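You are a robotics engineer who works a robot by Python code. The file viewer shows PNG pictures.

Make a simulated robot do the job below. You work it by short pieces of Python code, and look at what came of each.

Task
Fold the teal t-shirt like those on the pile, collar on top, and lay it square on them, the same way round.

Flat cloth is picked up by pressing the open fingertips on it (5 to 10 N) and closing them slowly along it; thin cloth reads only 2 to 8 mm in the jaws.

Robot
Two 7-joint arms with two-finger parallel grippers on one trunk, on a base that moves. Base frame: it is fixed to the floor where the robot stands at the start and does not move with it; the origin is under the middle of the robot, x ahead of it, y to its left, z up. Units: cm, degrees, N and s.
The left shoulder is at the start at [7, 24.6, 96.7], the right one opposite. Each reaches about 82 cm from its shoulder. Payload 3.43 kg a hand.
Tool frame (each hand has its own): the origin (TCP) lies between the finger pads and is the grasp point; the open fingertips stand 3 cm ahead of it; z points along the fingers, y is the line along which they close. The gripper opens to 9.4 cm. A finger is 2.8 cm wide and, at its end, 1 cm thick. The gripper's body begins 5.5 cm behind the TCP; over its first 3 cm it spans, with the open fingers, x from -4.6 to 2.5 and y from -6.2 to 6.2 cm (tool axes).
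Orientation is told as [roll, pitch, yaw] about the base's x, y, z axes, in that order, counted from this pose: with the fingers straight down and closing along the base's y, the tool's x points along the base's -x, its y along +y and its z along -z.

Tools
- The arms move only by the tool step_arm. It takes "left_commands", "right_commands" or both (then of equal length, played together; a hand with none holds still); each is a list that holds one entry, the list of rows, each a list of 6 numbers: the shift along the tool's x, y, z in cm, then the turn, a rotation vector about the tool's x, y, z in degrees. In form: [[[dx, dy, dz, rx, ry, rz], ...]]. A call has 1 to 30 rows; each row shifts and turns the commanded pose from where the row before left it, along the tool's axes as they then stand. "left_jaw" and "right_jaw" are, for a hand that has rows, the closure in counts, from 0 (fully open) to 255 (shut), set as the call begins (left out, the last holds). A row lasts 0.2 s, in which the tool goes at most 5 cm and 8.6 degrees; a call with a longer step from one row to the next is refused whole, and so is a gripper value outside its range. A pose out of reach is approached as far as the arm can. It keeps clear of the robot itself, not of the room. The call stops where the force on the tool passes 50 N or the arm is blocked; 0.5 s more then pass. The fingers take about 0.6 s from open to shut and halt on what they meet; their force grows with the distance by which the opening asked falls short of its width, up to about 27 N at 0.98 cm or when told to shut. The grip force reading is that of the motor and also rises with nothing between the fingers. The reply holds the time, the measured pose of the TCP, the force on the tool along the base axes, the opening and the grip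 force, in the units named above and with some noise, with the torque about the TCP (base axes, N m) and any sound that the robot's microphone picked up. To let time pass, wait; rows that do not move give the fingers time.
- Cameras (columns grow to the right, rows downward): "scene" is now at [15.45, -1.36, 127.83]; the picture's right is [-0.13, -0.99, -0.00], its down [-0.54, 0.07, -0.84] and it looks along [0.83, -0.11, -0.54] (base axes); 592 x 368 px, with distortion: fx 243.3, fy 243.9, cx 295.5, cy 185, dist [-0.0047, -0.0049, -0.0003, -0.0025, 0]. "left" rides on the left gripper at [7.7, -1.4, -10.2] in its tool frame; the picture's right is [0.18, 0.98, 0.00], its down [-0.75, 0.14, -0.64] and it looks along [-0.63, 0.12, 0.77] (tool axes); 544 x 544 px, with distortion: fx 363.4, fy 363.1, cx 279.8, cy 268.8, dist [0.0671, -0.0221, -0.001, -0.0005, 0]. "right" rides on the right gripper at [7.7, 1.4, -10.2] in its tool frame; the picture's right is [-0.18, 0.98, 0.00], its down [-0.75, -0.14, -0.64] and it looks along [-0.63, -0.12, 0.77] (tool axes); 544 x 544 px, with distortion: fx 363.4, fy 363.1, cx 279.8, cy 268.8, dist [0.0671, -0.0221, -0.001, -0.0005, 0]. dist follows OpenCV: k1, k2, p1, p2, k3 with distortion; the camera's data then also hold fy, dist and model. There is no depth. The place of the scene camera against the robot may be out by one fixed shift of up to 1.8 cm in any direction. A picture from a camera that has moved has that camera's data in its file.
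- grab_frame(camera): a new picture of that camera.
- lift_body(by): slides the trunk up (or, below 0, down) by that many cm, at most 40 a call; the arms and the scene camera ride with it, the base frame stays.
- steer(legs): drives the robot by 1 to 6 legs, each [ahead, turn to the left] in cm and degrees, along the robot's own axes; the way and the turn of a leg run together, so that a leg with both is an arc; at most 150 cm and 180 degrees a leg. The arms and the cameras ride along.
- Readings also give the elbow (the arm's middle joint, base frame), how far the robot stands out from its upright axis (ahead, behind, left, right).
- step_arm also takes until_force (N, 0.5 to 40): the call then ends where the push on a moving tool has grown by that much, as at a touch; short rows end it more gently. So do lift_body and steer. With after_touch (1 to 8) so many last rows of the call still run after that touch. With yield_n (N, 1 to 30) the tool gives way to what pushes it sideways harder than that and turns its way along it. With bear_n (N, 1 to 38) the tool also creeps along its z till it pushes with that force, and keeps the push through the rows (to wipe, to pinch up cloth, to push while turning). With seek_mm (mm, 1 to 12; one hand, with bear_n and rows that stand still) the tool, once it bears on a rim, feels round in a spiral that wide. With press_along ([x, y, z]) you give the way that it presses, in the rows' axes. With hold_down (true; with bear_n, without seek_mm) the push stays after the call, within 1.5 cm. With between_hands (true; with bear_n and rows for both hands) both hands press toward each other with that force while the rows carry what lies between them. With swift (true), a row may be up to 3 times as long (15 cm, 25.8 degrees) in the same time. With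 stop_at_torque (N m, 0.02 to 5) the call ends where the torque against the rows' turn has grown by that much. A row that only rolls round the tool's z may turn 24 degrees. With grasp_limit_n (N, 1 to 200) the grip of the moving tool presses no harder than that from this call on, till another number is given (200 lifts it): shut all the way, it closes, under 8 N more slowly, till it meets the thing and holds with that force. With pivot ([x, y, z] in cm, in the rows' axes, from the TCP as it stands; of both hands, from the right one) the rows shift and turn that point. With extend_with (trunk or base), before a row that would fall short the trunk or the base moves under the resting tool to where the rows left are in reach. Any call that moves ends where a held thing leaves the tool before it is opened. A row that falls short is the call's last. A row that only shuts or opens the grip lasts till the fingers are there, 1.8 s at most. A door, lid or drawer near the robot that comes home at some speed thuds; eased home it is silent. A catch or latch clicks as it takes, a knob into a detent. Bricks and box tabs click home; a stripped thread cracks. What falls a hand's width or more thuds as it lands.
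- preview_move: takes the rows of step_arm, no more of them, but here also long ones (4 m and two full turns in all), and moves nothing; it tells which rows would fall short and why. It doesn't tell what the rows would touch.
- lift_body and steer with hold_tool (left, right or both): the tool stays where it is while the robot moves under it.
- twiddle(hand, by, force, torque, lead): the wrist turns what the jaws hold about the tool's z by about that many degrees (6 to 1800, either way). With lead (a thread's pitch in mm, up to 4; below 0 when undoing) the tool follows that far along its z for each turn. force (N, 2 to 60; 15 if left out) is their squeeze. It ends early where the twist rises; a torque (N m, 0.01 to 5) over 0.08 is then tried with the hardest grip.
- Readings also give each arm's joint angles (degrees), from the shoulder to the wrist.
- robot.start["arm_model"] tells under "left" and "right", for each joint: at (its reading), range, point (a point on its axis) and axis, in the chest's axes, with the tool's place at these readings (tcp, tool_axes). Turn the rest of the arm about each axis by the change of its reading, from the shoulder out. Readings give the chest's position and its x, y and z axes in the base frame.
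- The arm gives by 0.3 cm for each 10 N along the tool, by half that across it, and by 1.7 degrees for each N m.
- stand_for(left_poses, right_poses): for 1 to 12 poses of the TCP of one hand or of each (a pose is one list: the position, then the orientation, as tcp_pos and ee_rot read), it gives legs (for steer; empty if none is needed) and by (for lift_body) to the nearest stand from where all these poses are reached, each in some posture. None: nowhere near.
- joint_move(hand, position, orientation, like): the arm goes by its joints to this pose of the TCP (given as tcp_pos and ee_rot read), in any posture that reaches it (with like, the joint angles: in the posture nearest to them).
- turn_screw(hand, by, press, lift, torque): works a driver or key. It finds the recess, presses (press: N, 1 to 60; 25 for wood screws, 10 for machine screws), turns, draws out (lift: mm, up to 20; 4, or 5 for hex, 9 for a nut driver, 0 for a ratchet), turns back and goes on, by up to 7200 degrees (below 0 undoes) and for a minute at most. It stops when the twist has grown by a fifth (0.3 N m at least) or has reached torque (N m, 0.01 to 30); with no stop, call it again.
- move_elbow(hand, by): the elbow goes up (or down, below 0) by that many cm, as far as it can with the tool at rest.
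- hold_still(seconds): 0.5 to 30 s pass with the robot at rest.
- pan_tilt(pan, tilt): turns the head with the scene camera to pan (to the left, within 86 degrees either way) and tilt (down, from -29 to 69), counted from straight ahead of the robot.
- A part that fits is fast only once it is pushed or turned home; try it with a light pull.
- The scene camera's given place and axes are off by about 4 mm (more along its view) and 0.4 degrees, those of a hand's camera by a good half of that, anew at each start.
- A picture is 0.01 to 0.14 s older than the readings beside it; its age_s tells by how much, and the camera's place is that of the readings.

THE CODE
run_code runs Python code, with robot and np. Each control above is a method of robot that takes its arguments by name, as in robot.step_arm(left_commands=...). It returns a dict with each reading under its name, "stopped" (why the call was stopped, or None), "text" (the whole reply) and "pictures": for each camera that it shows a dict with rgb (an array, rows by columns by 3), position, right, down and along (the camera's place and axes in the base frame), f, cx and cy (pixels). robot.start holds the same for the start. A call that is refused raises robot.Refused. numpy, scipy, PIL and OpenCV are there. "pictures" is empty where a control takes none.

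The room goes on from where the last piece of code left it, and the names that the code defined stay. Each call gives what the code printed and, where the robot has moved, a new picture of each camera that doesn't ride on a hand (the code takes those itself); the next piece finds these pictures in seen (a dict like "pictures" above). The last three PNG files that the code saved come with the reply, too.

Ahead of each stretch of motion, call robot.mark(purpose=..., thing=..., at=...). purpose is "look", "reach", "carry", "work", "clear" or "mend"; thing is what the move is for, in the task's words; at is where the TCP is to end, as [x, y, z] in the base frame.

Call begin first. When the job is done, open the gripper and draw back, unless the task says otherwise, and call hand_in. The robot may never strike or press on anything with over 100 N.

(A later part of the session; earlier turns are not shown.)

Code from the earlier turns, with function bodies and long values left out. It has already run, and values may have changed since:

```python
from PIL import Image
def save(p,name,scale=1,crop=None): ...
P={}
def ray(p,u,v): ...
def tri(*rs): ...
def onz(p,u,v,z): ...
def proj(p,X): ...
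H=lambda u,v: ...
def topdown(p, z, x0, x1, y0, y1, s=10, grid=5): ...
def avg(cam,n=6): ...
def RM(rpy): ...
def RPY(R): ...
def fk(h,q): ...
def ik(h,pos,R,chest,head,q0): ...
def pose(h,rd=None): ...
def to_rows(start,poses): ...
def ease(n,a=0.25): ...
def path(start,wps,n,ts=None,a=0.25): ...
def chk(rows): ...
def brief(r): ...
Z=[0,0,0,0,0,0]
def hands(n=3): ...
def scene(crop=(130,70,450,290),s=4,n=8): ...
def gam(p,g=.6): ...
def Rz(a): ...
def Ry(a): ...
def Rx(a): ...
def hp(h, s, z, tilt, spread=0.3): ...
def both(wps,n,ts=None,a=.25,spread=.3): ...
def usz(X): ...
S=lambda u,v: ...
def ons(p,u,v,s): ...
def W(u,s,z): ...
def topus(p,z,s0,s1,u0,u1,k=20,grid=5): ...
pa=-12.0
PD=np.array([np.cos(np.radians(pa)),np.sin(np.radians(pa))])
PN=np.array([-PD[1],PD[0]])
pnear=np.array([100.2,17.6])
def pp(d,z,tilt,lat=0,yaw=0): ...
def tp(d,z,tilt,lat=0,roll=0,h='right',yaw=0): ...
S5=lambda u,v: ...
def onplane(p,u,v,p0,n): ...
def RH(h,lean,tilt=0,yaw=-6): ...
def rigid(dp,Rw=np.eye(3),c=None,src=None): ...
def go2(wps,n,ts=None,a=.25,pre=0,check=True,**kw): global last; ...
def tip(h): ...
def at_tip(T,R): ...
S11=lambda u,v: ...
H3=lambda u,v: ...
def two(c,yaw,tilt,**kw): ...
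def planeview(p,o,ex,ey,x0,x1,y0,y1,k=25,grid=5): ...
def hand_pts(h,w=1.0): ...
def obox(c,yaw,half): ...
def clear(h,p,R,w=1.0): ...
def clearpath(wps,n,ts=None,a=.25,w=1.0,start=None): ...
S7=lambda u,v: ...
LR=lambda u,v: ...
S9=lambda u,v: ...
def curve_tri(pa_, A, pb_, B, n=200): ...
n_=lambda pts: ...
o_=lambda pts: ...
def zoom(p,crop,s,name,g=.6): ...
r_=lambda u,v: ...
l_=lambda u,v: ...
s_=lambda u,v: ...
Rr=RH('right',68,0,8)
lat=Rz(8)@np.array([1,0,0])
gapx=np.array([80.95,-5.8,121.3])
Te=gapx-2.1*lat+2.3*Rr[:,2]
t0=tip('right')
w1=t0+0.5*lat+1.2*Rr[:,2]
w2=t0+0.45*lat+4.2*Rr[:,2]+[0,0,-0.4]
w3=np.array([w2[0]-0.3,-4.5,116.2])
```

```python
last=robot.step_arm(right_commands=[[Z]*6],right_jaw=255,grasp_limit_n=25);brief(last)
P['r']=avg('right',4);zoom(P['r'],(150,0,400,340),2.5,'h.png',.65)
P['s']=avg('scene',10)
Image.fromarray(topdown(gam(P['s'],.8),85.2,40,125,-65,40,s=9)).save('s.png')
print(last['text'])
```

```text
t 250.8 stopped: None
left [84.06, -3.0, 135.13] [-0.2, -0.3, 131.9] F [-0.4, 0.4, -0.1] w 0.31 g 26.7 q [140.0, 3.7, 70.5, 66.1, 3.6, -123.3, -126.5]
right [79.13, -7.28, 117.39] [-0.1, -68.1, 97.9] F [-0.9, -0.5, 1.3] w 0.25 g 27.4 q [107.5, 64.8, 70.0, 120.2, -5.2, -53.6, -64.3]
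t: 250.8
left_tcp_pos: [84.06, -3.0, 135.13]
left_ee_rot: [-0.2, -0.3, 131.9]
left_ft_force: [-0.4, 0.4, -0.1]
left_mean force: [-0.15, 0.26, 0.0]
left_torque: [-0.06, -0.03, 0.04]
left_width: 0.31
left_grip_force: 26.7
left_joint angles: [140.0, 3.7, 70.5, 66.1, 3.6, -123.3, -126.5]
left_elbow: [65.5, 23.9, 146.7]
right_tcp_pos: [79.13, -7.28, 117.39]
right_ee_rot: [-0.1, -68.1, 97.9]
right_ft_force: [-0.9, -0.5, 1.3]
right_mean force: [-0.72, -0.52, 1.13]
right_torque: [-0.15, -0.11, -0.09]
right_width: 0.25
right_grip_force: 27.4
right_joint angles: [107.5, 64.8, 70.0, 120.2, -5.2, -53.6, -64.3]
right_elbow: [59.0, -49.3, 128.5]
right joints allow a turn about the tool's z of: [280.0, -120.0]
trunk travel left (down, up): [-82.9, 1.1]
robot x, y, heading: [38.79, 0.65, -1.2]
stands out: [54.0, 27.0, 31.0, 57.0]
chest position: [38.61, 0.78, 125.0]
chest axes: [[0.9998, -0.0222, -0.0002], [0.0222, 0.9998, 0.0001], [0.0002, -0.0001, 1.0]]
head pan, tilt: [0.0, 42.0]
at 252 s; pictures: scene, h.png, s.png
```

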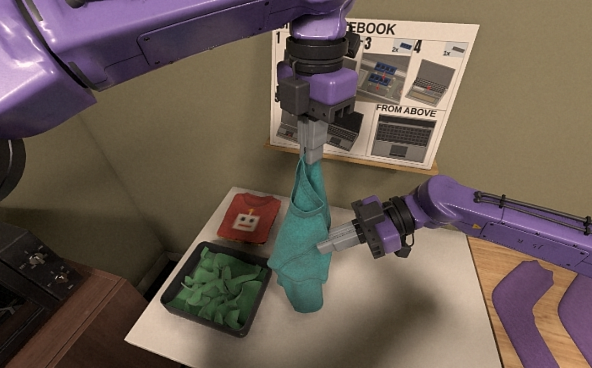

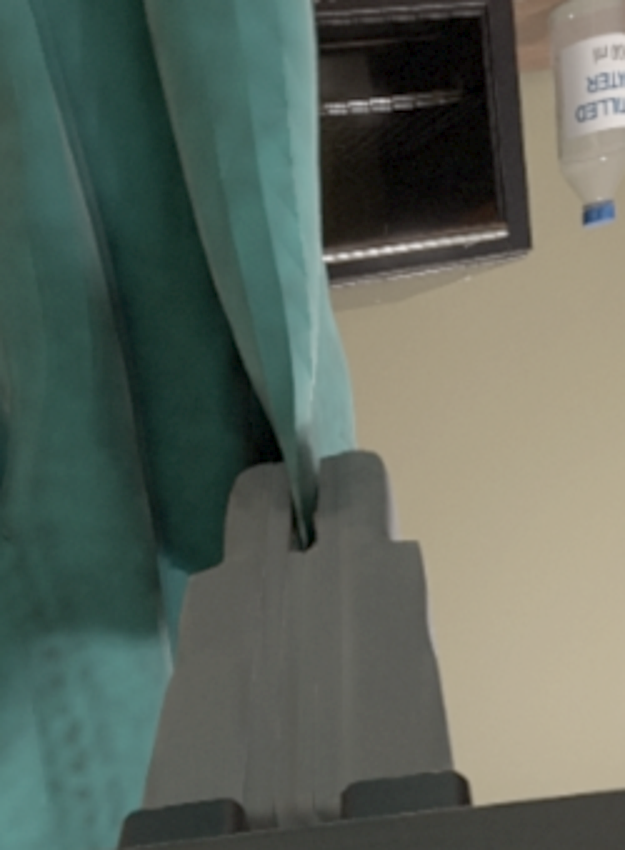

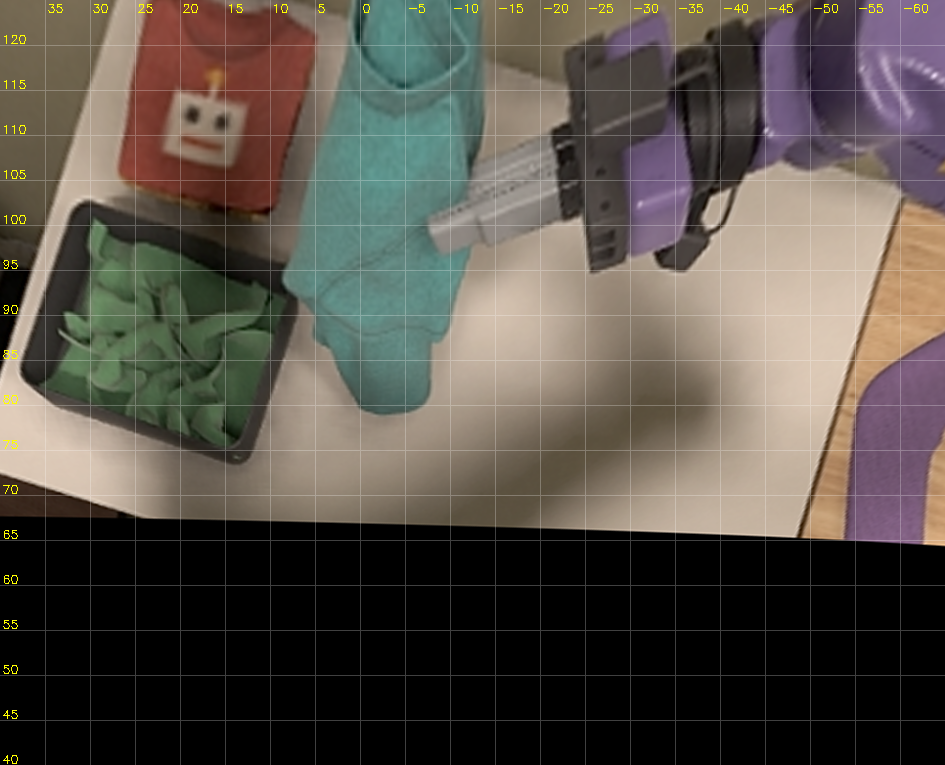

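```python
def lay(H,gam_,d,z,tl,tr=None,ll=8,lr=0,sp=20.8,du=2.0):
    # d: distance of the left tips from the final hem line along the collar direction
    tr=tl if tr is None else tr
    c=Rz(gam_)@np.array([1.,0,0]);n=Rz(gam_)@np.array([0,1.,0]);H3=np.r_[H,0]
    a=np.clip((z-87)/40,0,1)
    L=H3+d*c+7.2*n+[0,0,z];Rr_=H3+(d-du*(1-a))*c+(7.2-sp)*n+[0,0,z-du*a]
    return {'left':at_tip(L,RH('left',ll,tl,gam_)),'right':at_tip(Rr_,RH('right',lr,tr,gam_))}
def wr(p,R): return p-19.0*R[:,2]
def score(H,gm,b,hd,cz,show=False):
    Rb=Rz(hd);out=[];m=99
    for d,z,t in [(-4,129,-35),(10,114,-20),(25,100,0),(42,87.5,0)]:
        w=lay(H,gm,d,z,t if d<40 else 25,t)
        for h,sy in (('left',24.6),('right',-24.6)):
            S=np.r_[b,cz]+Rb@[7,sy,0];W=wr(*w[h]);r=np.linalg.norm(W-S);ra=np.linalg.norm((W-np.r_[b,0])[:2]);rt=np.linalg.norm((w[h][0]-np.r_[b,0])[:2])
            out.append((h[0],d,round(r),round(ra),round(rt)));m=min(m,58-r,r-33,ra-32,rt-27)
    if show:print(out)
    return m
res=[]
for gm,H in [(-50,(67,-5)),(-60,(69.5,-2)),(-70,(72,-2)),(-80,(74,-1)),(-90,(75,0))]:
  for hd in range(-70,1,10):
    for bx in range(20,41,3):
      for by in range(-20,16,3):
        res.append((score(H,gm,(bx,by),hd,120),gm,H,hd,bx,by))
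res.sort(reverse=True)
for r in res[:14]:print(r)
print()
for r in [r for r in res if abs(r[5]-0.65)<2.5][:14]:print(r)
```

```text
(np.float64(1.580811494742484), -70, (72, -2), -30, 29, -20)
(np.float64(1.563439294708047), -80, (74, -1), -50, 29, -5)
(np.float64(1.5015391439929502), -80, (74, -1), -30, 29, -17)
(np.float64(1.39857411363419), -90, (75, 0), -50, 29, 1)
(np.float64(1.3793025501505483), -70, (72, -2), -40, 29, -11)
(np.float64(1.3262899104006536), -80, (74, -1), -40, 29, -8)
(np.float64(1.3262899104006536), -80, (74, -1), -50, 29, -8)
(np.float64(1.291188247245337), -90, (75, 0), -60, 32, 7)
(np.float64(1.2441455498826386), -70, (72, -2), -30, 29, -17)
(np.float64(1.2441455498826386), -70, (72, -2), -40, 29, -17)
(np.float64(1.2420034421456307), -60, (69.5, -2), -30, 29, -20)
(np.float64(1.2286988723497174), -90, (75, 0), -60, 29, 1)
(np.float64(1.176430278710427), -70, (72, -2), -40, 29, -14)
(np.float64(1.1730204092877088), -80, (74, -1), -30, 29, -14)

(np.float64(1.39857411363419), -90, (75, 0), -50, 29, 1)
(np.float64(1.2286988723497174), -90, (75, 0), -60, 29, 1)
(np.float64(0.7308826017776155), -80, (74, -1), -50, 32, 1)
(np.float64(-0.39714909381531527), -90, (75, 0), -50, 26, 1)
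(np.float64(-0.4835814139972925), -80, (74, -1), -50, 29, 1)
(np.float64(-1.0665385752442837), -90, (75, 0), -50, 32, 1)
(np.float64(-1.0665385752442837), -90, (75, 0), -60, 32, 1)
(np.float64(-1.0665385752442837), -90, (75, 0), -70, 32, 1)
(np.float64(-1.2413749914743093), -90, (75, 0), -40, 32, 1)
(np.float64(-1.4407770922027012), -90, (75, 0), -60, 26, 1)
(np.float64(-2.005145801070409), -80, (74, -1), -40, 35, 1)
(np.float64(-2.005145801070409), -80, (74, -1), -50, 35, 1)
(np.float64(-2.005145801070409), -80, (74, -1), -60, 35, 1)
(np.float64(-2.0347832365514975), -80, (74, -1), -60, 32, 1)
at 252 s; pictures: none, as the robot has not moved
```

```python
wps=[{'left':at_tip((84.5,-0.5,131.6),RH('left',4,-8,-104)),'right':at_tip((71.0,-6.5,119.3),RH('right',38,-5,-30))},
     {'left':at_tip((85.0,2.0,131.0),RH('left',8,-18,-70)),'right':at_tip((65.6,-5.0,129.0),RH('right',0,-18,-70))}]
clearpath(wps,20)
pl=path(pose('left'),[w['left'] for w in wps],20,[.5,1]);pr=path(pose('right'),[w['right'] for w in wps],20,[.5,1])
print([round(np.linalg.norm(a[0]+3*a[1][:,2]-b[0]-3*b[1][:,2]),1) for a,b in zip(pl,pr)])
robot.mark(purpose='work',thing='teal t-shirt (spread it by both shoulders)',at=list(map(float,wps[-1]['right'][0])))
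ok=go2(wps,20,ts=[.5,1])
if ok: hands(2)
```

```text
left {'shelf': np.float64(26.7), 'poster': np.float64(12.9), 'wall': np.float64(20.9), 'tray': np.float64(39.6), 'pile': np.float64(43.8), 'table': np.float64(45.2)}
right {'shelf': np.float64(15.7), 'poster': np.float64(15.1), 'wall': np.float64(23.1), 'tray': np.float64(27.5), 'pile': np.float64(34.5), 'table': np.float64(26.6)}
[np.float64(16.8), np.float64(17.0), np.float64(17.2), np.float64(17.4), np.float64(17.8), np.float64(18.1), np.float64(18.4), np.float64(18.7), np.float64(19.0), np.float64(19.2), np.float64(19.5), np.float64(19.7), np.float64(19.8), np.float64(20.0), np.float64(20.1), np.float64(20.3), np.float64(20.5), np.float64(20.6), np.float64(20.7), np.float64(20.7)]
right hand would fall short: row 9, 10 (row 9: joint 4 at its end (1 is at the shoulder); short by 1.3 cm and 6.0 degrees; another posture of the arm reaches the last pose; with extend_with the robot looks for a place from which the rows are in reach) [(np.float64(0.35), np.float64(4.86)), (np.float64(1.63), np.float64(6.71))]
at 252 s; pictures: scene
```

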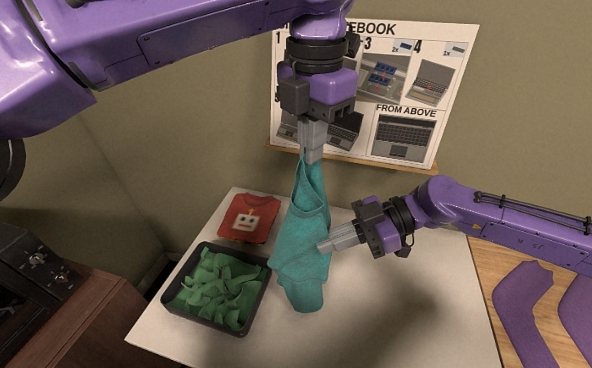

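```python
wps=[{'left':at_tip((84.5,-0.5,131.6),RH('left',4,-8,-104)),'right':at_tip((74.5,-10.0,120.5),RH('right',34,-18,-22))},
     {'left':at_tip((85.0,2.0,131.0),RH('left',8,-18,-70)),'right':at_tip((65.6,-5.0,129.0),RH('right',0,-18,-70))}]
pl=path(pose('left'),[w['left'] for w in wps],20,[.45,1]);pr=path(pose('right'),[w['right'] for w in wps],20,[.45,1])
print([round(np.linalg.norm(a[0]+3*a[1][:,2]-b[0]-3*b[1][:,2]),1) for a,b in zip(pl,pr)])
print([round(np.linalg.norm(wr(*b)-[45.1,-24,125])) for b in pr])
ok=go2(wps,20,ts=[.45,1])
if ok: hands(2)
```

```text
[np.float64(16.8), np.float64(16.7), np.float64(16.7), np.float64(16.6), np.float64(16.7), np.float64(16.9), np.float64(17.1), np.float64(17.4), np.float64(17.6), np.float64(17.8), np.float64(18.0), np.float64(18.2), np.float64(18.4), np.float64(18.8), np.float64(19.2), np.float64(19.6), np.float64(20.0), np.float64(20.4), np.float64(20.6), np.float64(20.7)]
[36, 36, 35, 35, 34, 33, 33, 33, 33, 32, 32, 32, 33, 33, 34, 34, 35, 36, 36, 36]
every row is in reach [(np.float64(0.33), np.float64(5.24)), (np.float64(1.84), np.float64(6.65))]
t 256.1 stopped: None
left [85.69, 1.27, 133.83] [-18.1, -7.5, -157.8] F [-1.0, -0.7, 0.5] w 0.31 g 27.2 q [145.1, -12.0, 38.7, 51.4, 45.8, -149.5, -59.4]
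right [65.87, -5.92, 131.82] [18.2, -0.1, 20.2] F [1.7, 0.7, -0.2] w 0.26 g 27.4 q [154.2, 43.9, 73.4, 121.1, 3.8, -95.8, 79.1]
at 258 s; pictures: scene, h.png
```

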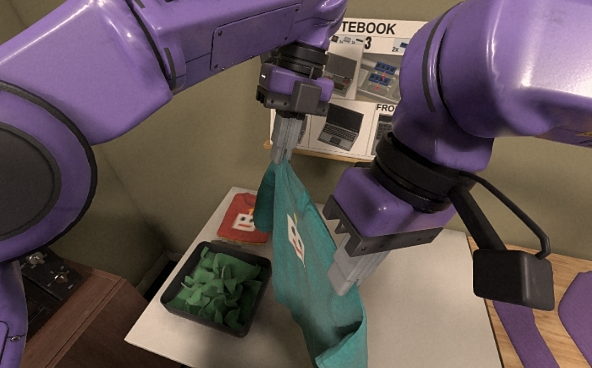

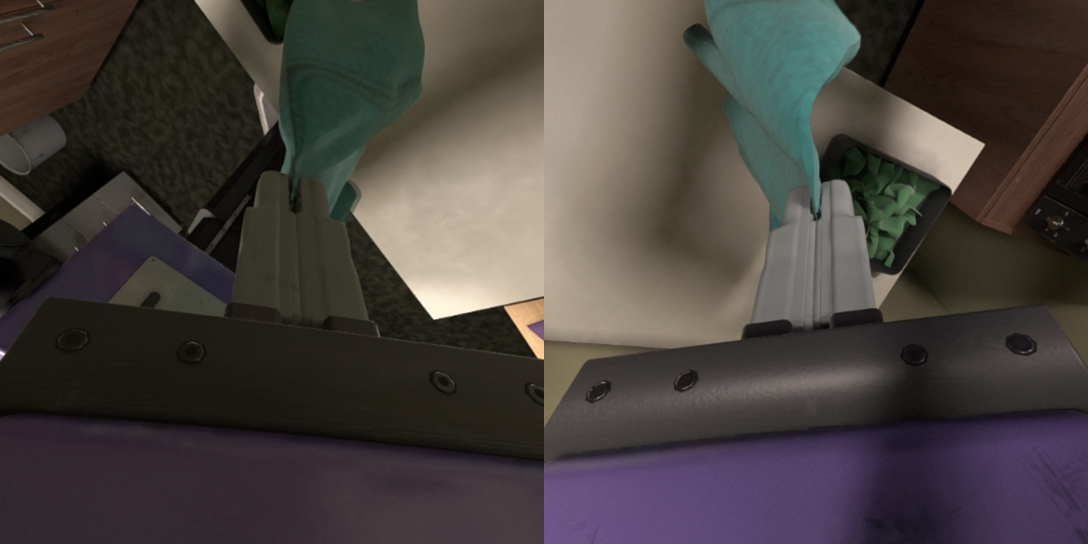

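```python
robot.mark(purpose='work',thing='teal t-shirt (stand for laying it flat)',at=list(map(float,pose('right')[0])))
last=robot.steer(legs=[[-8.0,0],[0,-46]],hold_tool='both');brief(last);print(last['text'])
last=robot.pan_tilt(pan=25,tilt=48)
hands(2);scene(None,2,4)
```

```text
t 259.9 stopped: None
left [85.77, 1.21, 133.82] [-18.1, -7.5, -157.9] F [-0.6, -1.2, 0.4] w 0.31 g 26.8 q [140.0, -15.2, 35.8, 41.4, 53.8, -159.2, -53.8]
right [65.97, -5.93, 131.83] [18.2, -0.1, 20.1] F [1.2, 0.2, -1.1] w 0.26 g 27.1 q [152.7, 42.5, 72.0, 118.0, 2.7, -96.5, 77.0]
t: 259.9
left_tcp_pos: [85.77, 1.21, 133.82]
left_ee_rot: [-18.1, -7.5, -157.9]
left_ft_force: [-0.6, -1.2, 0.4]
left_torque: [0.09, -0.03, -0.07]
left_width: 0.31
left_grip_force: 26.8
left_joint angles: [140.0, -15.2, 35.8, 41.4, 53.8, -159.2, -53.8]
left_elbow: [63.4, 15.6, 144.5]
right_tcp_pos: [65.97, -5.93, 131.83]
right_ee_rot: [18.2, -0.1, 20.1]
right_ft_force: [1.2, 0.2, -1.1]
right_torque: [0.04, 0.06, 0.07]
right_width: 0.26
right_grip_force: 27.1
right_joint angles: [152.7, 42.5, 72.0, 118.0, 2.7, -96.5, 77.0]
right_elbow: [54.0, -41.7, 145.2]
trunk travel left (down, up): [-83.0, 1.0]
robot x, y, heading: [36.6, 1.38, -0.9]
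stands out: [61.0, 27.0, 31.0, 49.0]
chest position: [36.56, 0.84, 124.95]
chest axes: [[0.9997, -0.0232, -0.0005], [0.0232, 0.9997, 0.0001], [0.0005, -0.0001, 1.0]]
head pan, tilt: [0.0, 42.0]
cut short: leg 1
at 263 s; pictures: scene, h.png, s.png
```

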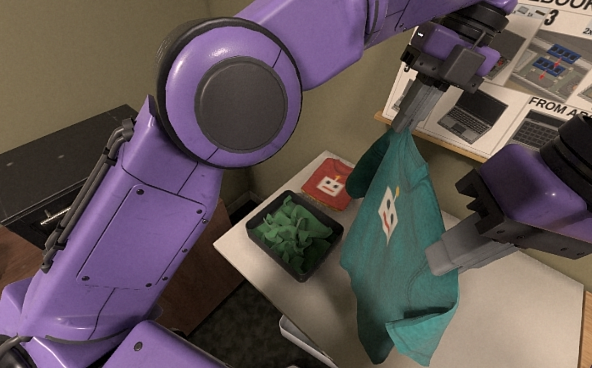

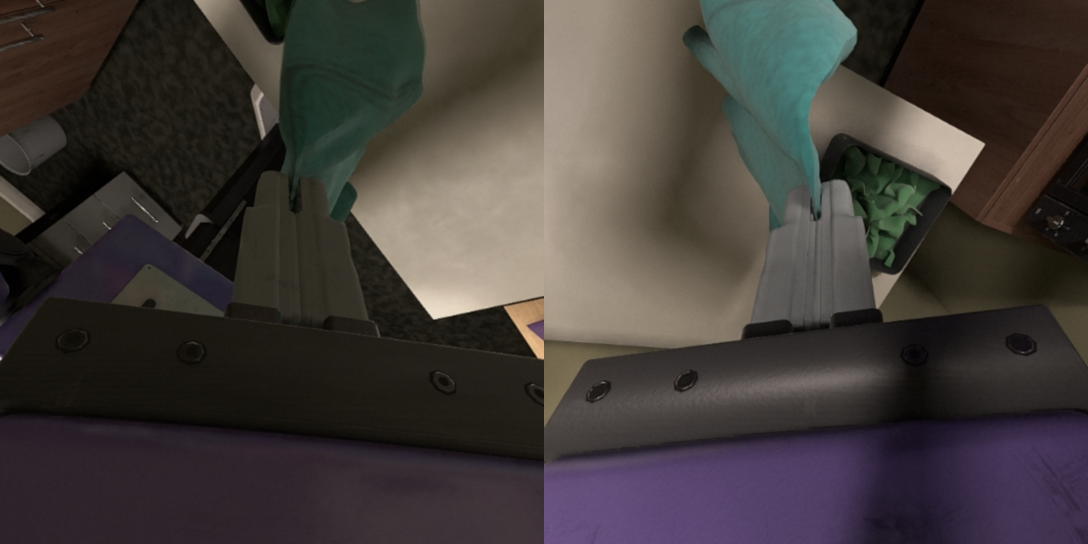

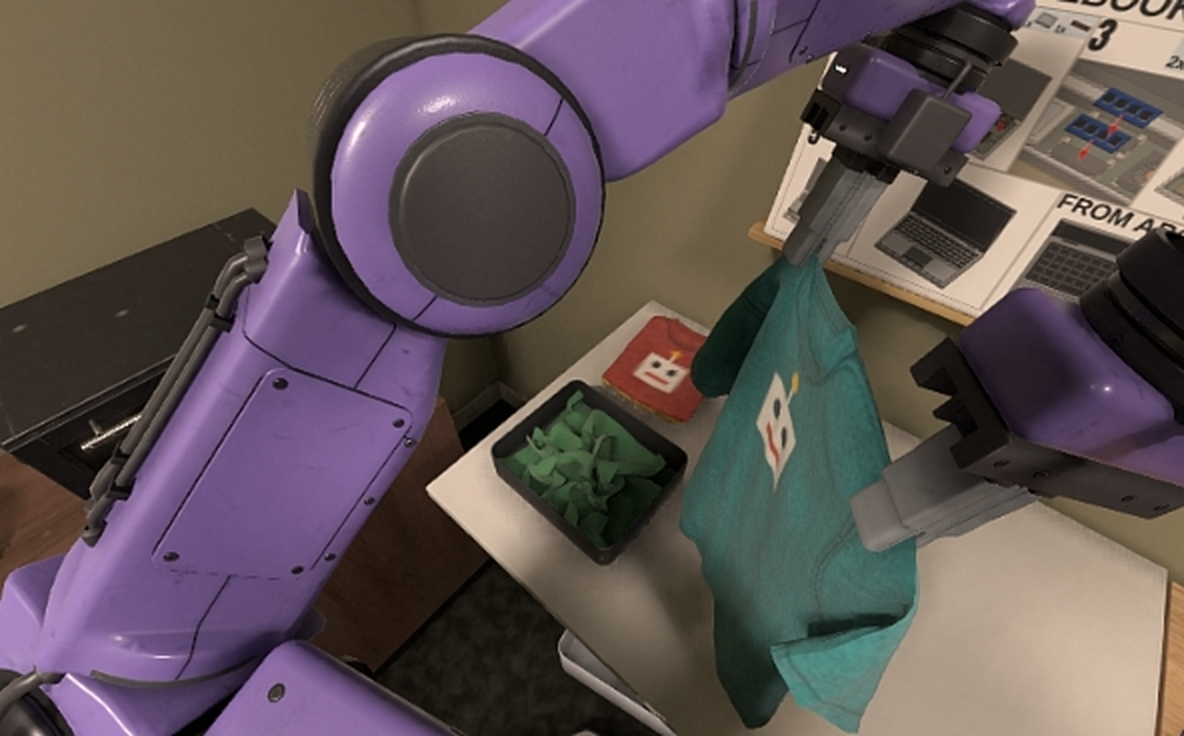

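```python
for gm,H in [(-75,(73,-1)),(-80,(74,0)),(-85,(75,0))]:
  for b,hd in [((36.6,1.4),-47),((33,2.9),-47),((31,3.7),-47),((33,3),-55)]:
    print(gm,b,hd,round(score(H,gm,b,hd,124,True),1))
```

```text
[('l', -4, 40, 49, 43), ('r', -4, 45, 29, 23), ('l', 10, 41, 53, 48), ('r', 10, 42, 35, 30), ('l', 25, 47, 58, 56), ('r', 25, 43, 41, 41), ('l', 42, 56, 63, 67), ('r', 42, 54, 56, 56)]
-75 (36.6, 1.4) -47 -4.0
[('l', -4, 43, 53, 47), ('r', -4, 48, 33, 27), ('l', 10, 45, 57, 52), ('r', 10, 45, 39, 34), ('l', 25, 50, 62, 60), ('r', 25, 47, 45, 45), ('l', 42, 59, 67, 71), ('r', 42, 58, 59, 59)]
-75 (33, 2.9) -47 -1.5
[('l', -4, 45, 55, 49), ('r', -4, 49, 35, 29), ('l', 10, 47, 60, 54), ('r', 10, 47, 41, 36), ('l', 25, 52, 64, 62), ('r', 25, 49, 47, 47), ('l', 42, 61, 69, 73), ('r', 42, 60, 61, 61)]
-75 (31, 3.7) -47 -3.3
[('l', -4, 40, 53, 47), ('r', -4, 50, 33, 27), ('l', 10, 42, 57, 52), ('r', 10, 48, 39, 34), ('l', 25, 47, 62, 60), ('r', 25, 50, 45, 45), ('l', 42, 56, 67, 71), ('r', 42, 61, 59, 59)]
-75 (33, 3) -55 -3.3
[('l', -4, 40, 50, 45), ('r', -4, 45, 28, 24), ('l', 10, 41, 53, 48), ('r', 10, 41, 34, 29), ('l', 25, 46, 57, 55), ('r', 25, 42, 39, 39), ('l', 42, 56, 62, 66), ('r', 42, 51, 53, 53)]
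-80 (36.6, 1.4) -47 -3.7
[('l', -4, 43, 53, 48), ('r', -4, 48, 32, 27), ('l', 10, 45, 57, 52), ('r', 10, 45, 38, 33), ('l', 25, 50, 61, 59), ('r', 25, 45, 43, 43), ('l', 42, 59, 66, 69), ('r', 42, 55, 56, 56)]
-80 (33, 2.9) -47 -0.9
[('l', -4, 45, 56, 50), ('r', -4, 50, 34, 29), ('l', 10, 47, 59, 54), ('r', 10, 47, 40, 35), ('l', 25, 52, 63, 61), ('r', 25, 48, 45, 45), ('l', 42, 61, 68, 72), ('r', 42, 57, 58, 58)]
-80 (31, 3.7) -47 -2.7
[('l', -4, 41, 53, 48), ('r', -4, 50, 32, 27), ('l', 10, 42, 57, 52), ('r', 10, 48, 38, 33), ('l', 25, 46, 61, 59), ('r', 25, 49, 43, 43), ('l', 42, 56, 66, 70), ('r', 42, 58, 57, 57)]
-80 (33, 3) -55 -0.3
[('l', -4, 41, 50, 46), ('r', -4, 45, 28, 25), ('l', 10, 42, 53, 48), ('r', 10, 41, 33, 29), ('l', 25, 47, 57, 55), ('r', 25, 40, 38, 38), ('l', 42, 56, 61, 65), ('r', 42, 49, 51, 51)]
-85 (36.6, 1.4) -47 -4.1
[('l', -4, 44, 54, 49), ('r', -4, 48, 32, 28), ('l', 10, 45, 57, 52), ('r', 10, 44, 36, 33), ('l', 25, 50, 61, 58), ('r', 25, 44, 41, 41), ('l', 42, 59, 65, 68), ('r', 42, 52, 54, 54)]
-85 (33, 2.9) -47 -0.9
[('l', -4, 46, 56, 51), ('r', -4, 50, 34, 30), ('l', 10, 47, 59, 54), ('r', 10, 46, 39, 35), ('l', 25, 52, 63, 61), ('r', 25, 46, 43, 43), ('l', 42, 61, 67, 70), ('r', 42, 54, 56, 56)]
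-85 (31, 3.7) -47 -2.7
[('l', -4, 41, 54, 49), ('r', -4, 50, 32, 28), ('l', 10, 42, 57, 52), ('r', 10, 47, 37, 33), ('l', 25, 47, 61, 58), ('r', 25, 47, 41, 41), ('l', 42, 56, 65, 68), ('r', 42, 56, 54, 54)]
-85 (33, 3) -55 -0.1
at 263 s; pictures: none, as the robot has not moved
```

```python
last=robot.steer(legs=[[0,-47]],hold_tool='both');brief(last);print(last['text'][-400:])
hands(2);scene(None,2,4)
```

```text
t 268.4 stopped: None
left [85.69, 1.07, 133.86] [-18.2, -7.4, -158.2] F [-1.0, -0.3, 0.5] w 0.31 g 26.8 q [169.6, 34.3, 25.2, 93.8, 25.0, -142.5, -43.1]
right [65.88, -5.99, 131.82] [18.3, 0.0, 19.9] F [1.2, -0.3, -0.8] w 0.26 g 27.3 q [139.1, 4.6, 85.2, 88.5, 6.4, -100.6, 55.9]
rce: 27.3
right_joint angles: [139.1, 4.6, 85.2, 88.5, 6.4, -100.6, 55.9]
right_elbow: [43.1, -34.1, 146.8]
trunk travel left (down, up): [-83.0, 1.0]
robot x, y, heading: [36.0, 0.77, -37.1]
stands out: [51.0, 27.0, 48.0, 31.0]
chest position: [36.49, 0.85, 124.99]
chest axes: [[0.8008, -0.5989, -0.0001], [0.5989, 0.8008, -0.0002], [0.0002, 0.0, 1.0]]
head pan, tilt: [25.0, 48.0]
cut short: leg 1
at 269 s; pictures: scene, h.png, s.png
```

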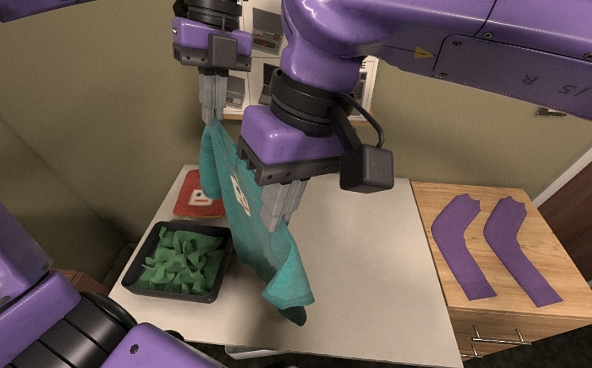

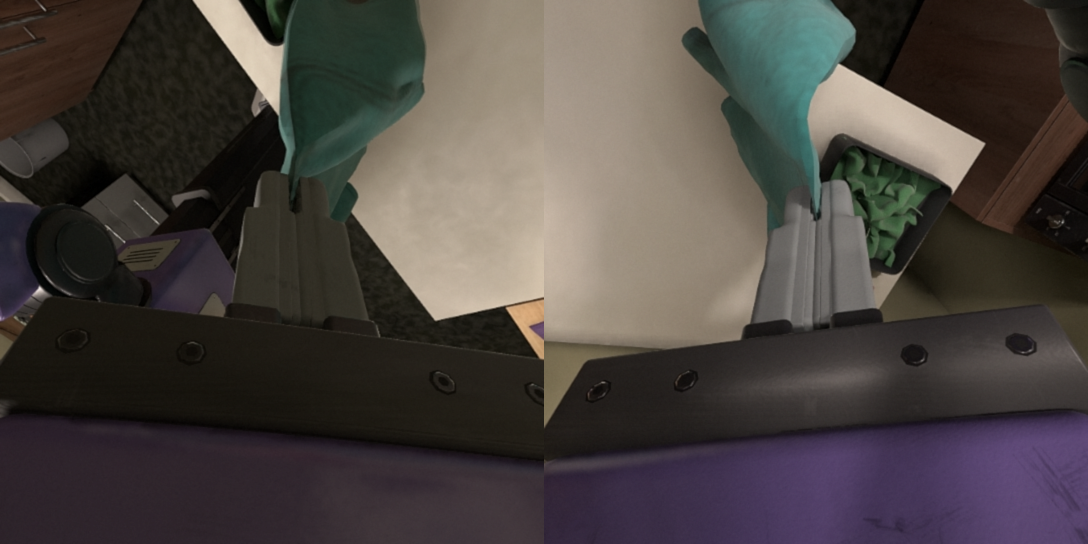

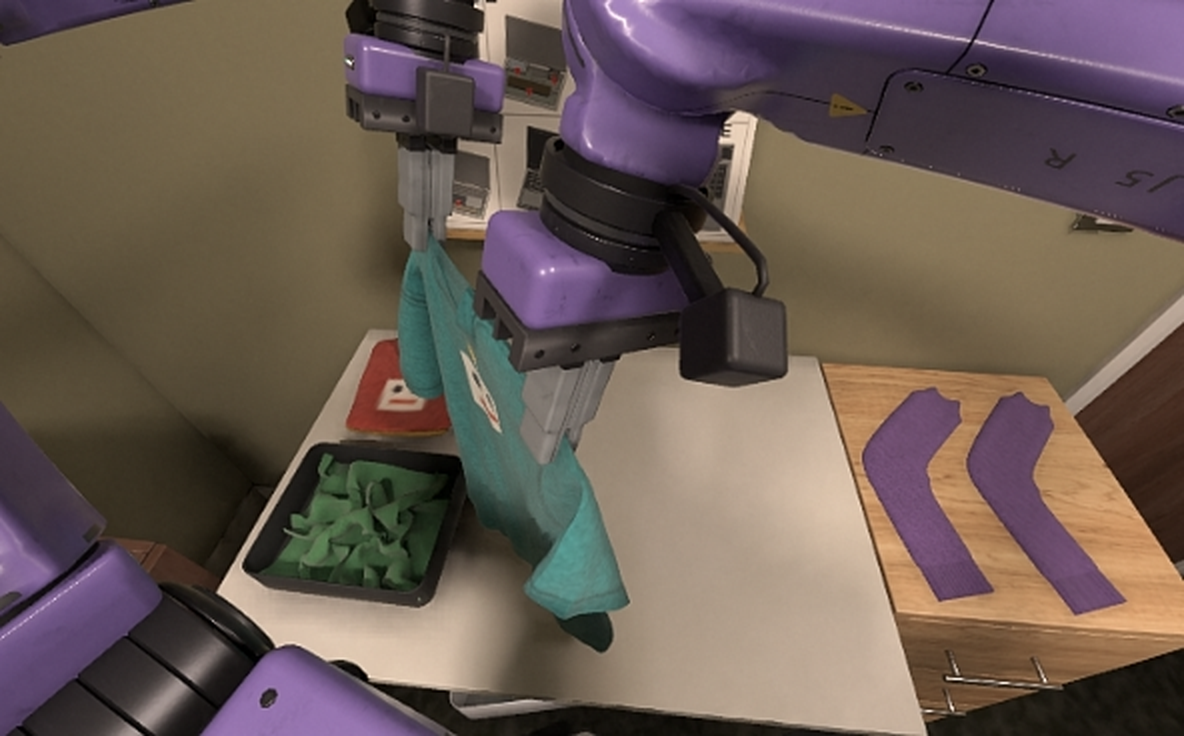

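```python
H=(76.3,-1.5);gm=-79
L=[(-3.8,129.2,-16,-18,9),(0,124.5,-12,-18,10),(10,114.8,-4,-18,12),(25,100.5,8,-20,14),(39,88.8,18,-26,15),(42,87.2,20,-28,15)]
wps=[lay(H,gm,d,z,tl,tr,ll=ll,sp=20.6) for d,z,tl,tr,ll in L]
for w in wps:print([np.round(w[h][0]+3*w[h][1][:,2],1) for h in w])
ts=[.12,.23,.43,.69,.93,1]
clearpath(wps,30,ts,a=.15,w=3)
go2(wps,30,ts,a=.15,check=False)
```

```text
[array([ 82.6,   3.6, 129.2]), array([ 62.4,  -0.3, 127.2])]
[array([ 83.4,  -0.1, 124.5]), array([ 63.1,  -3.9, 122.6])]
[array([ 85.3,  -9.9, 114.8]), array([ 64.9, -13.3, 113.4])]
[array([ 88.1, -24.7, 100.5]), array([ 67.7, -27.3,  99.8])]
[array([ 90.8, -38.4,  88.8]), array([ 70.2, -40.5,  88.7])]
[array([ 91.4, -41.4,  87.2]), array([ 70.8, -43.3,  87.2])]
left {'shelf': np.float64(0.6), 'poster': np.float64(2.1), 'wall': np.float64(5.3), 'tray': np.float64(26.2), 'pile': np.float64(31.5), 'table': np.float64(0.8)}
right {'shelf': np.float64(23.1), 'poster': np.float64(24.8), 'wall': np.float64(23.0), 'tray': np.float64(32.9), 'pile': np.float64(44.6), 'table': np.float64(0.8)}
left hand would fall short: row 26, 27, 28, 29 (row 26: the arm is stretched; short by 0.3 cm and 0.0 degrees; no clear posture reaches the last pose from here; it does with the base 10.0 cm ahead and 0.0 to the left; it does with the tool turned by [-17.0, -22.0, 12.0] degrees about the base axes; with extend_with the robot looks for a place from which the rows are in reach) [(np.float64(3.19), np.float64(2.72)), (np.float64(3.13), np.float64(2.9))]
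at 269 s; pictures: scene
```

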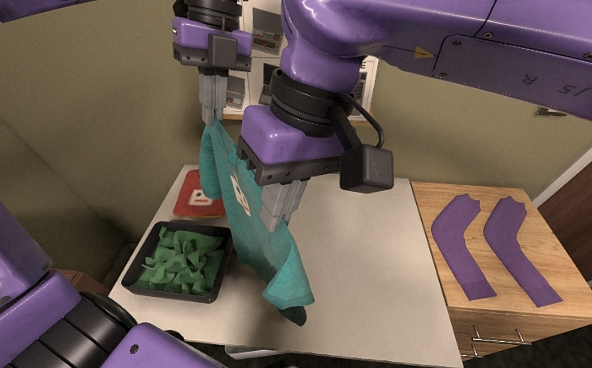

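```python
L=[(-3.8,129.2,-14,-18,6),(0,124.5,-8,-18,3),(10,114.8,3,-18,-2),(25,100.5,20,-20,-9),(39,89.0,34,-26,-15),(42,87.5,36,-28,-16)]
wps=[lay(H,gm,d,z,tl,tr,ll=ll,sp=20.8) for d,z,tl,tr,ll in L]
clearpath(wps,30,ts,a=.15,w=3)
robot.mark(purpose='work',thing='teal t-shirt (lay it flat, print up)',at=list(map(float,wps[-1]['right'][0])))
ok=go2(wps,30,ts,a=.15)
if ok: hands(2);scene(None,2,4)
```

```text
left {'shelf': np.float64(9.8), 'poster': np.float64(11.1), 'wall': np.float64(14.1), 'tray': np.float64(26.3), 'pile': np.float64(31.5), 'table': np.float64(0.5)}
right {'shelf': np.float64(23.3), 'poster': np.float64(25.0), 'wall': np.float64(23.2), 'tray': np.float64(32.9), 'pile': np.float64(44.7), 'table': np.float64(1.1)}
every row is in reach [(np.float64(3.18), np.float64(3.23)), (np.float64(3.12), np.float64(2.9))]
t 275.7 stopped: None
left [90.28, -39.78, 89.84] [36.8, 13.0, -159.3] F [0.1, 0.4, -0.3] w 0.3 g 26.9 q [85.3, 4.4, 57.7, 59.1, -107.6, -39.6, -34.5]
right [70.95, -44.75, 90.1] [27.9, -0.1, 11.1] F [1.1, 0.0, 0.1] w 0.25 g 26.8 q [87.4, 24.6, 58.6, 58.3, -20.7, -86.3, -3.7]
at 276 s; pictures: scene, h.png, s.png
```

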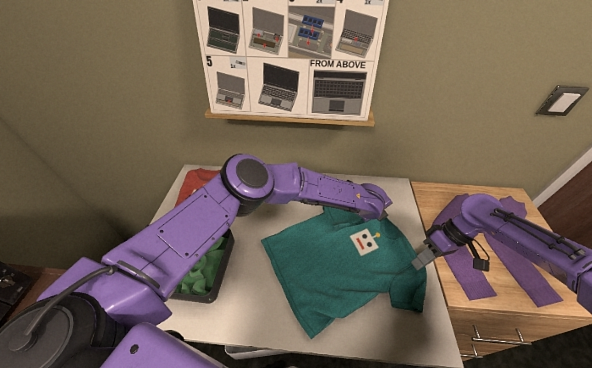

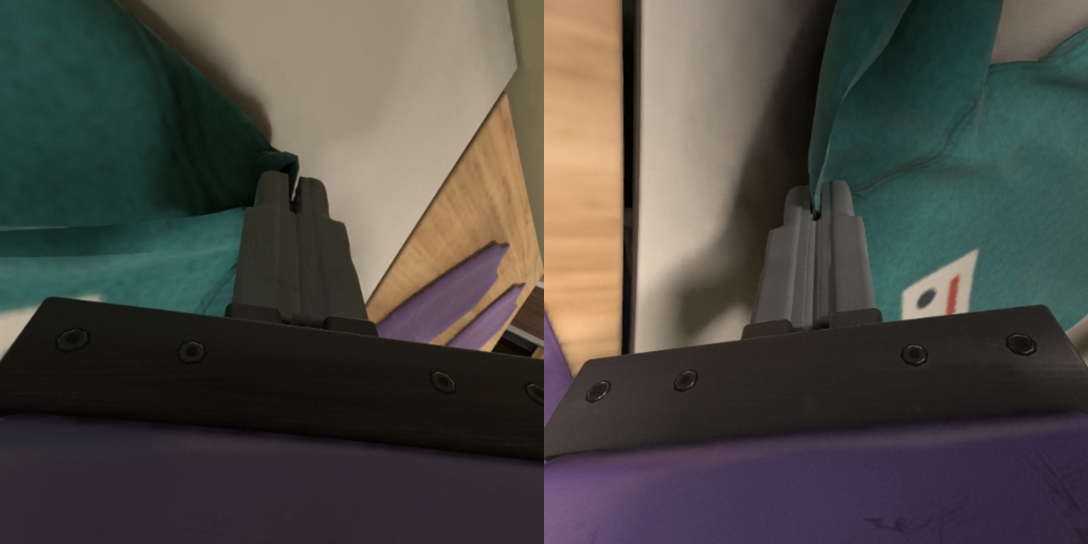

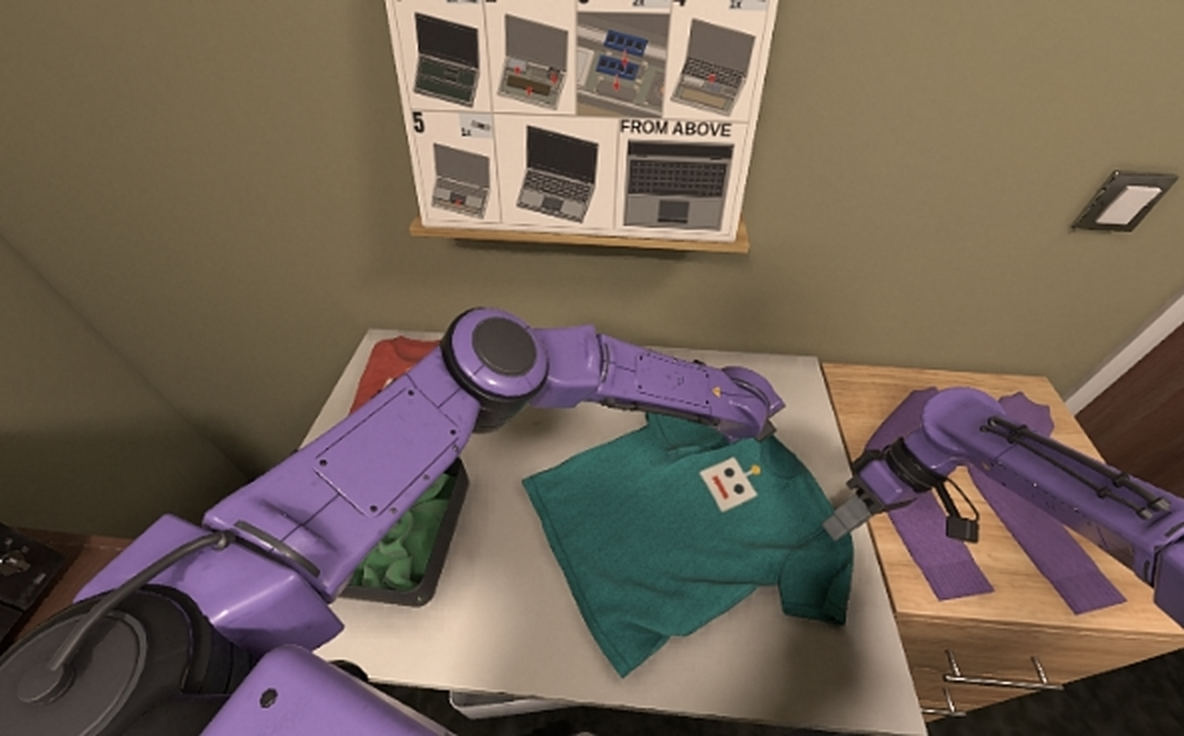

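```python
P['s']=avg('scene',16)
Image.fromarray(topdown(gam(P['s'],.6),85.6,48,108,-56,10,s=18)).save('s.png')
```

```text
at 276 s; pictures: s.png
```

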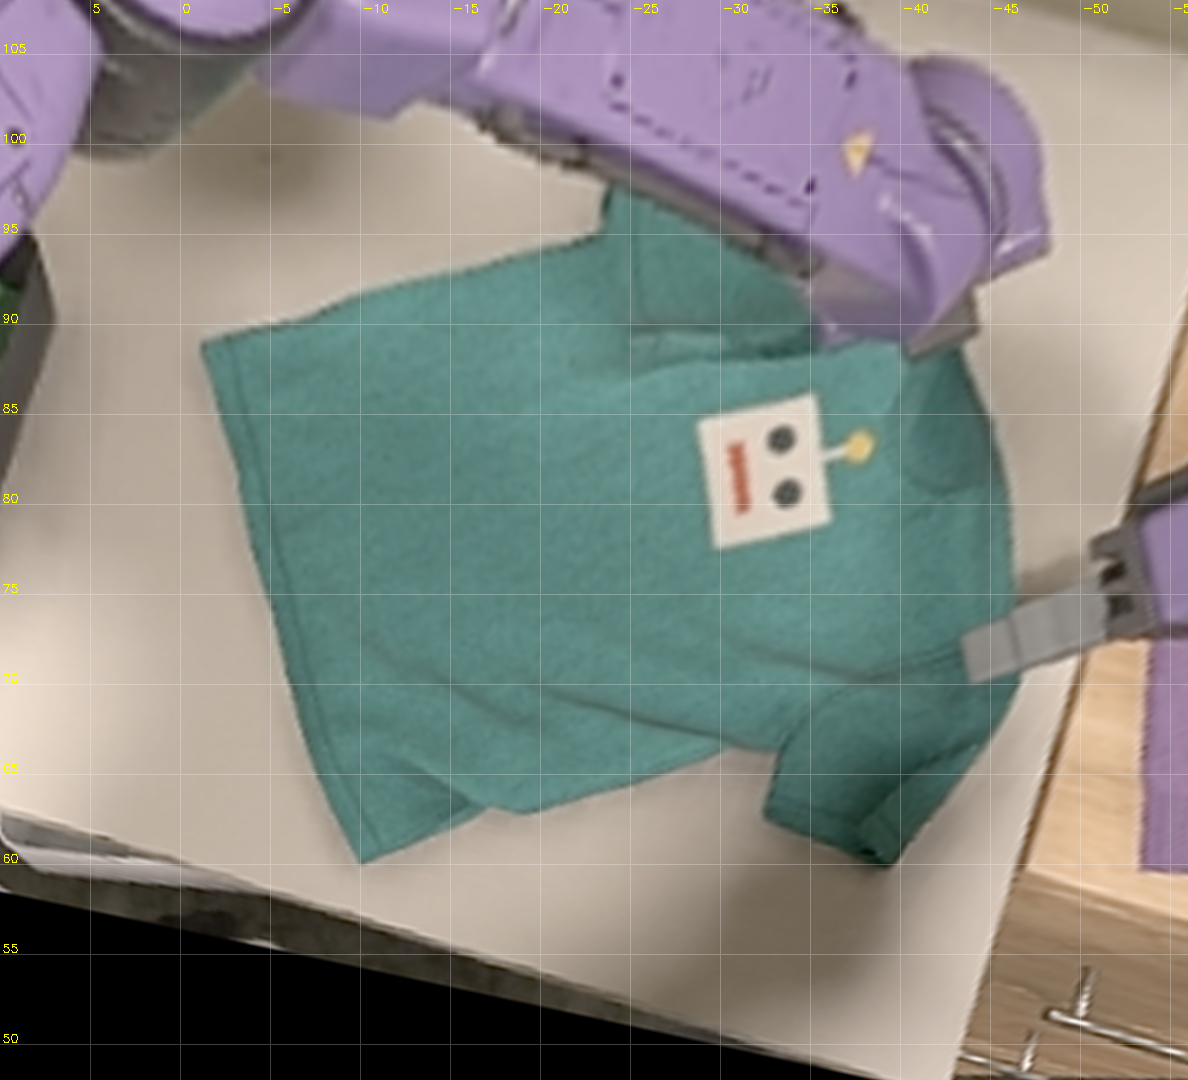

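```python
print(pa,PD,PN)
def pilep(d,z,tilt,sp,ll,lr,lat=0,yaw=0):
    return two(np.r_[pnear+d*PD+lat*PN,z],pa+yaw,tilt,sp=sp,ll=ll,lr=lr)
for sp,ll,lr in [(9,12,12),(9,20,2),(11,14,2),(11,8,8),(13,8,0)]:
  for tilt in (55,70,80):
    row=[]
    for d in (17,20,23):
        w=pilep(d,106,tilt,sp,ll,lr)
        row.append(round(clear('right',*w['right'])['shelf'],1))
    w=pilep(21,106,tilt,sp,ll,lr);rr=[]
    for b,hd in [((39,1),0),((40,6),0),((41.5,12),-3),((42,16),-8)]:
        rr.append([round(np.linalg.norm(wr(*w[h])-(np.r_[b,114]+Rz(hd)@[7,sy,0]))) for h,sy in (('left',24.6),('right',-24.6))])
    print(sp,ll,lr,'tilt',tilt,'shelf',list(map(float,row)),'reach',rr)
print(np.linalg.norm(wr(*pose('left'))-(np.array(last['chest position'])+Rz(-37)@[7,24.6,0])),last['left_joint angles'])
for q4 in (2,10,20,30,40,59):
    best=0
    for q5 in range(-160,161,20):
        q=np.array([90,10,60,q4,q5,-50,0.]);p,R,_=fk('left',q);best=max(best,np.linalg.norm(wr(p,R)-[7,24.6,0]))
    print(q4,round(best,1))
```

```text
-12.0 [ 0.98 -0.21] [0.21 0.98]
9 12 12 tilt 55 shelf [1.0, -0.9, -0.9] reach [[60, 64], [59, 61], [57, 58], [55, 59]]
9 12 12 tilt 70 shelf [3.4, 0.4, -0.6] reach [[57, 62], [56, 59], [54, 56], [52, 56]]
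9 12 12 tilt 80 shelf [4.9, 2.1, 0.9] reach [[56, 62], [55, 58], [53, 56], [51, 56]]
9 20 2 tilt 55 shelf [1.6, -0.9, -0.9] reach [[61, 66], [60, 63], [58, 60], [56, 61]]
9 20 2 tilt 70 shelf [4.1, 1.1, -0.4] reach [[58, 64], [57, 61], [55, 58], [53, 58]]
9 20 2 tilt 80 shelf [5.6, 2.7, 1.0] reach [[58, 64], [57, 60], [54, 57], [52, 57]]
11 14 2 tilt 55 shelf [1.5, -0.9, -0.9] reach [[60, 66], [59, 62], [57, 60], [55, 60]]
11 14 2 tilt 70 shelf [4.0, 1.0, -0.5] reach [[57, 64], [56, 60], [54, 57], [52, 58]]
11 14 2 tilt 80 shelf [5.5, 2.6, 1.0] reach [[57, 63], [56, 60], [53, 57], [51, 57]]
11 8 8 tilt 55 shelf [1.2, -1.1, -1.1] reach [[59, 64], [58, 61], [57, 59], [55, 59]]
11 8 8 tilt 70 shelf [3.6, 0.6, -0.5] reach [[56, 62], [56, 59], [54, 56], [52, 57]]
11 8 8 tilt 80 shelf [5.1, 2.3, 1.0] reach [[56, 62], [55, 58], [53, 56], [51, 56]]
13 8 0 tilt 55 shelf [1.6, -0.8, -0.8] reach [[59, 66], [59, 62], [57, 60], [55, 60]]
13 8 0 tilt 70 shelf [4.0, 1.0, -0.4] reach [[57, 64], [56, 60], [54, 57], [52, 57]]
13 8 0 tilt 80 shelf [5.5, 2.6, 1.0] reach [[56, 63], [55, 59], [53, 57], [51, 57]]
57.16669898239653 [85.3, 4.4, 57.7, 59.1, -107.6, -39.6, -34.5]
2 62.5
10 62.7
20 62.5
30 61.8
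40 60.7
59 57.2
at 276 s; pictures: none, as the robot has not moved
```

```python
pl,Rl_=pose('left');pr,Rr_=pose('right')
wps=[{'left':(pl-3.0*Rl_[:,2]+[0,0,2.5],Rl_),'right':(pr-3.5*Rr_[:,2]+[0,0,2.0],Rr_)},
     {'left':at_tip((70,-22,103),RH('left',0,0,-28)),'right':at_tip((54,-47,103),RH('right',0,0,-28))}]
clearpath(wps,16,[.25,1],w=2.4)
robot.mark(purpose='clear',thing='teal t-shirt',at=list(map(float,wps[-1]['right'][0])))
ok=go2(wps,16,[.25,1],pre=3,left_jaw=190,right_jaw=190)
P['s']=avg('scene',12)
Image.fromarray(topdown(gam(P['s'],.6),85.6,48,108,-56,10,s=18)).save('s.png')
```

```text
left {'shelf': np.float64(10.6), 'poster': np.float64(12.2), 'wall': np.float64(14.2), 'tray': np.float64(32.6), 'pile': np.float64(37.9), 'table': np.float64(0.9)}
right {'shelf': np.float64(25.6), 'poster': np.float64(27.5), 'wall': np.float64(22.4), 'tray': np.float64(51.0), 'pile': np.float64(56.6), 'table': np.float64(1.4)}
every row is in reach [(np.float64(3.79), np.float64(6.57)), (np.float64(2.93), np.float64(6.4))]
t 280.3 stopped: None
left [70.04, -21.88, 105.88] [0.4, -0.4, -118.4] F [0.4, 0.3, 0.1] w 2.4 g 0.0 q [118.1, 20.5, 63.2, 111.3, -47.7, -78.4, 21.1]
right [53.97, -47.05, 106.08] [0.0, 0.0, 61.8] F [0.5, -0.2, 0.1] w 2.35 g 0.2 q [119.8, 69.3, 57.6, 121.6, -53.9, -97.4, -20.1]
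at 280 s; pictures: scene, s.png
```

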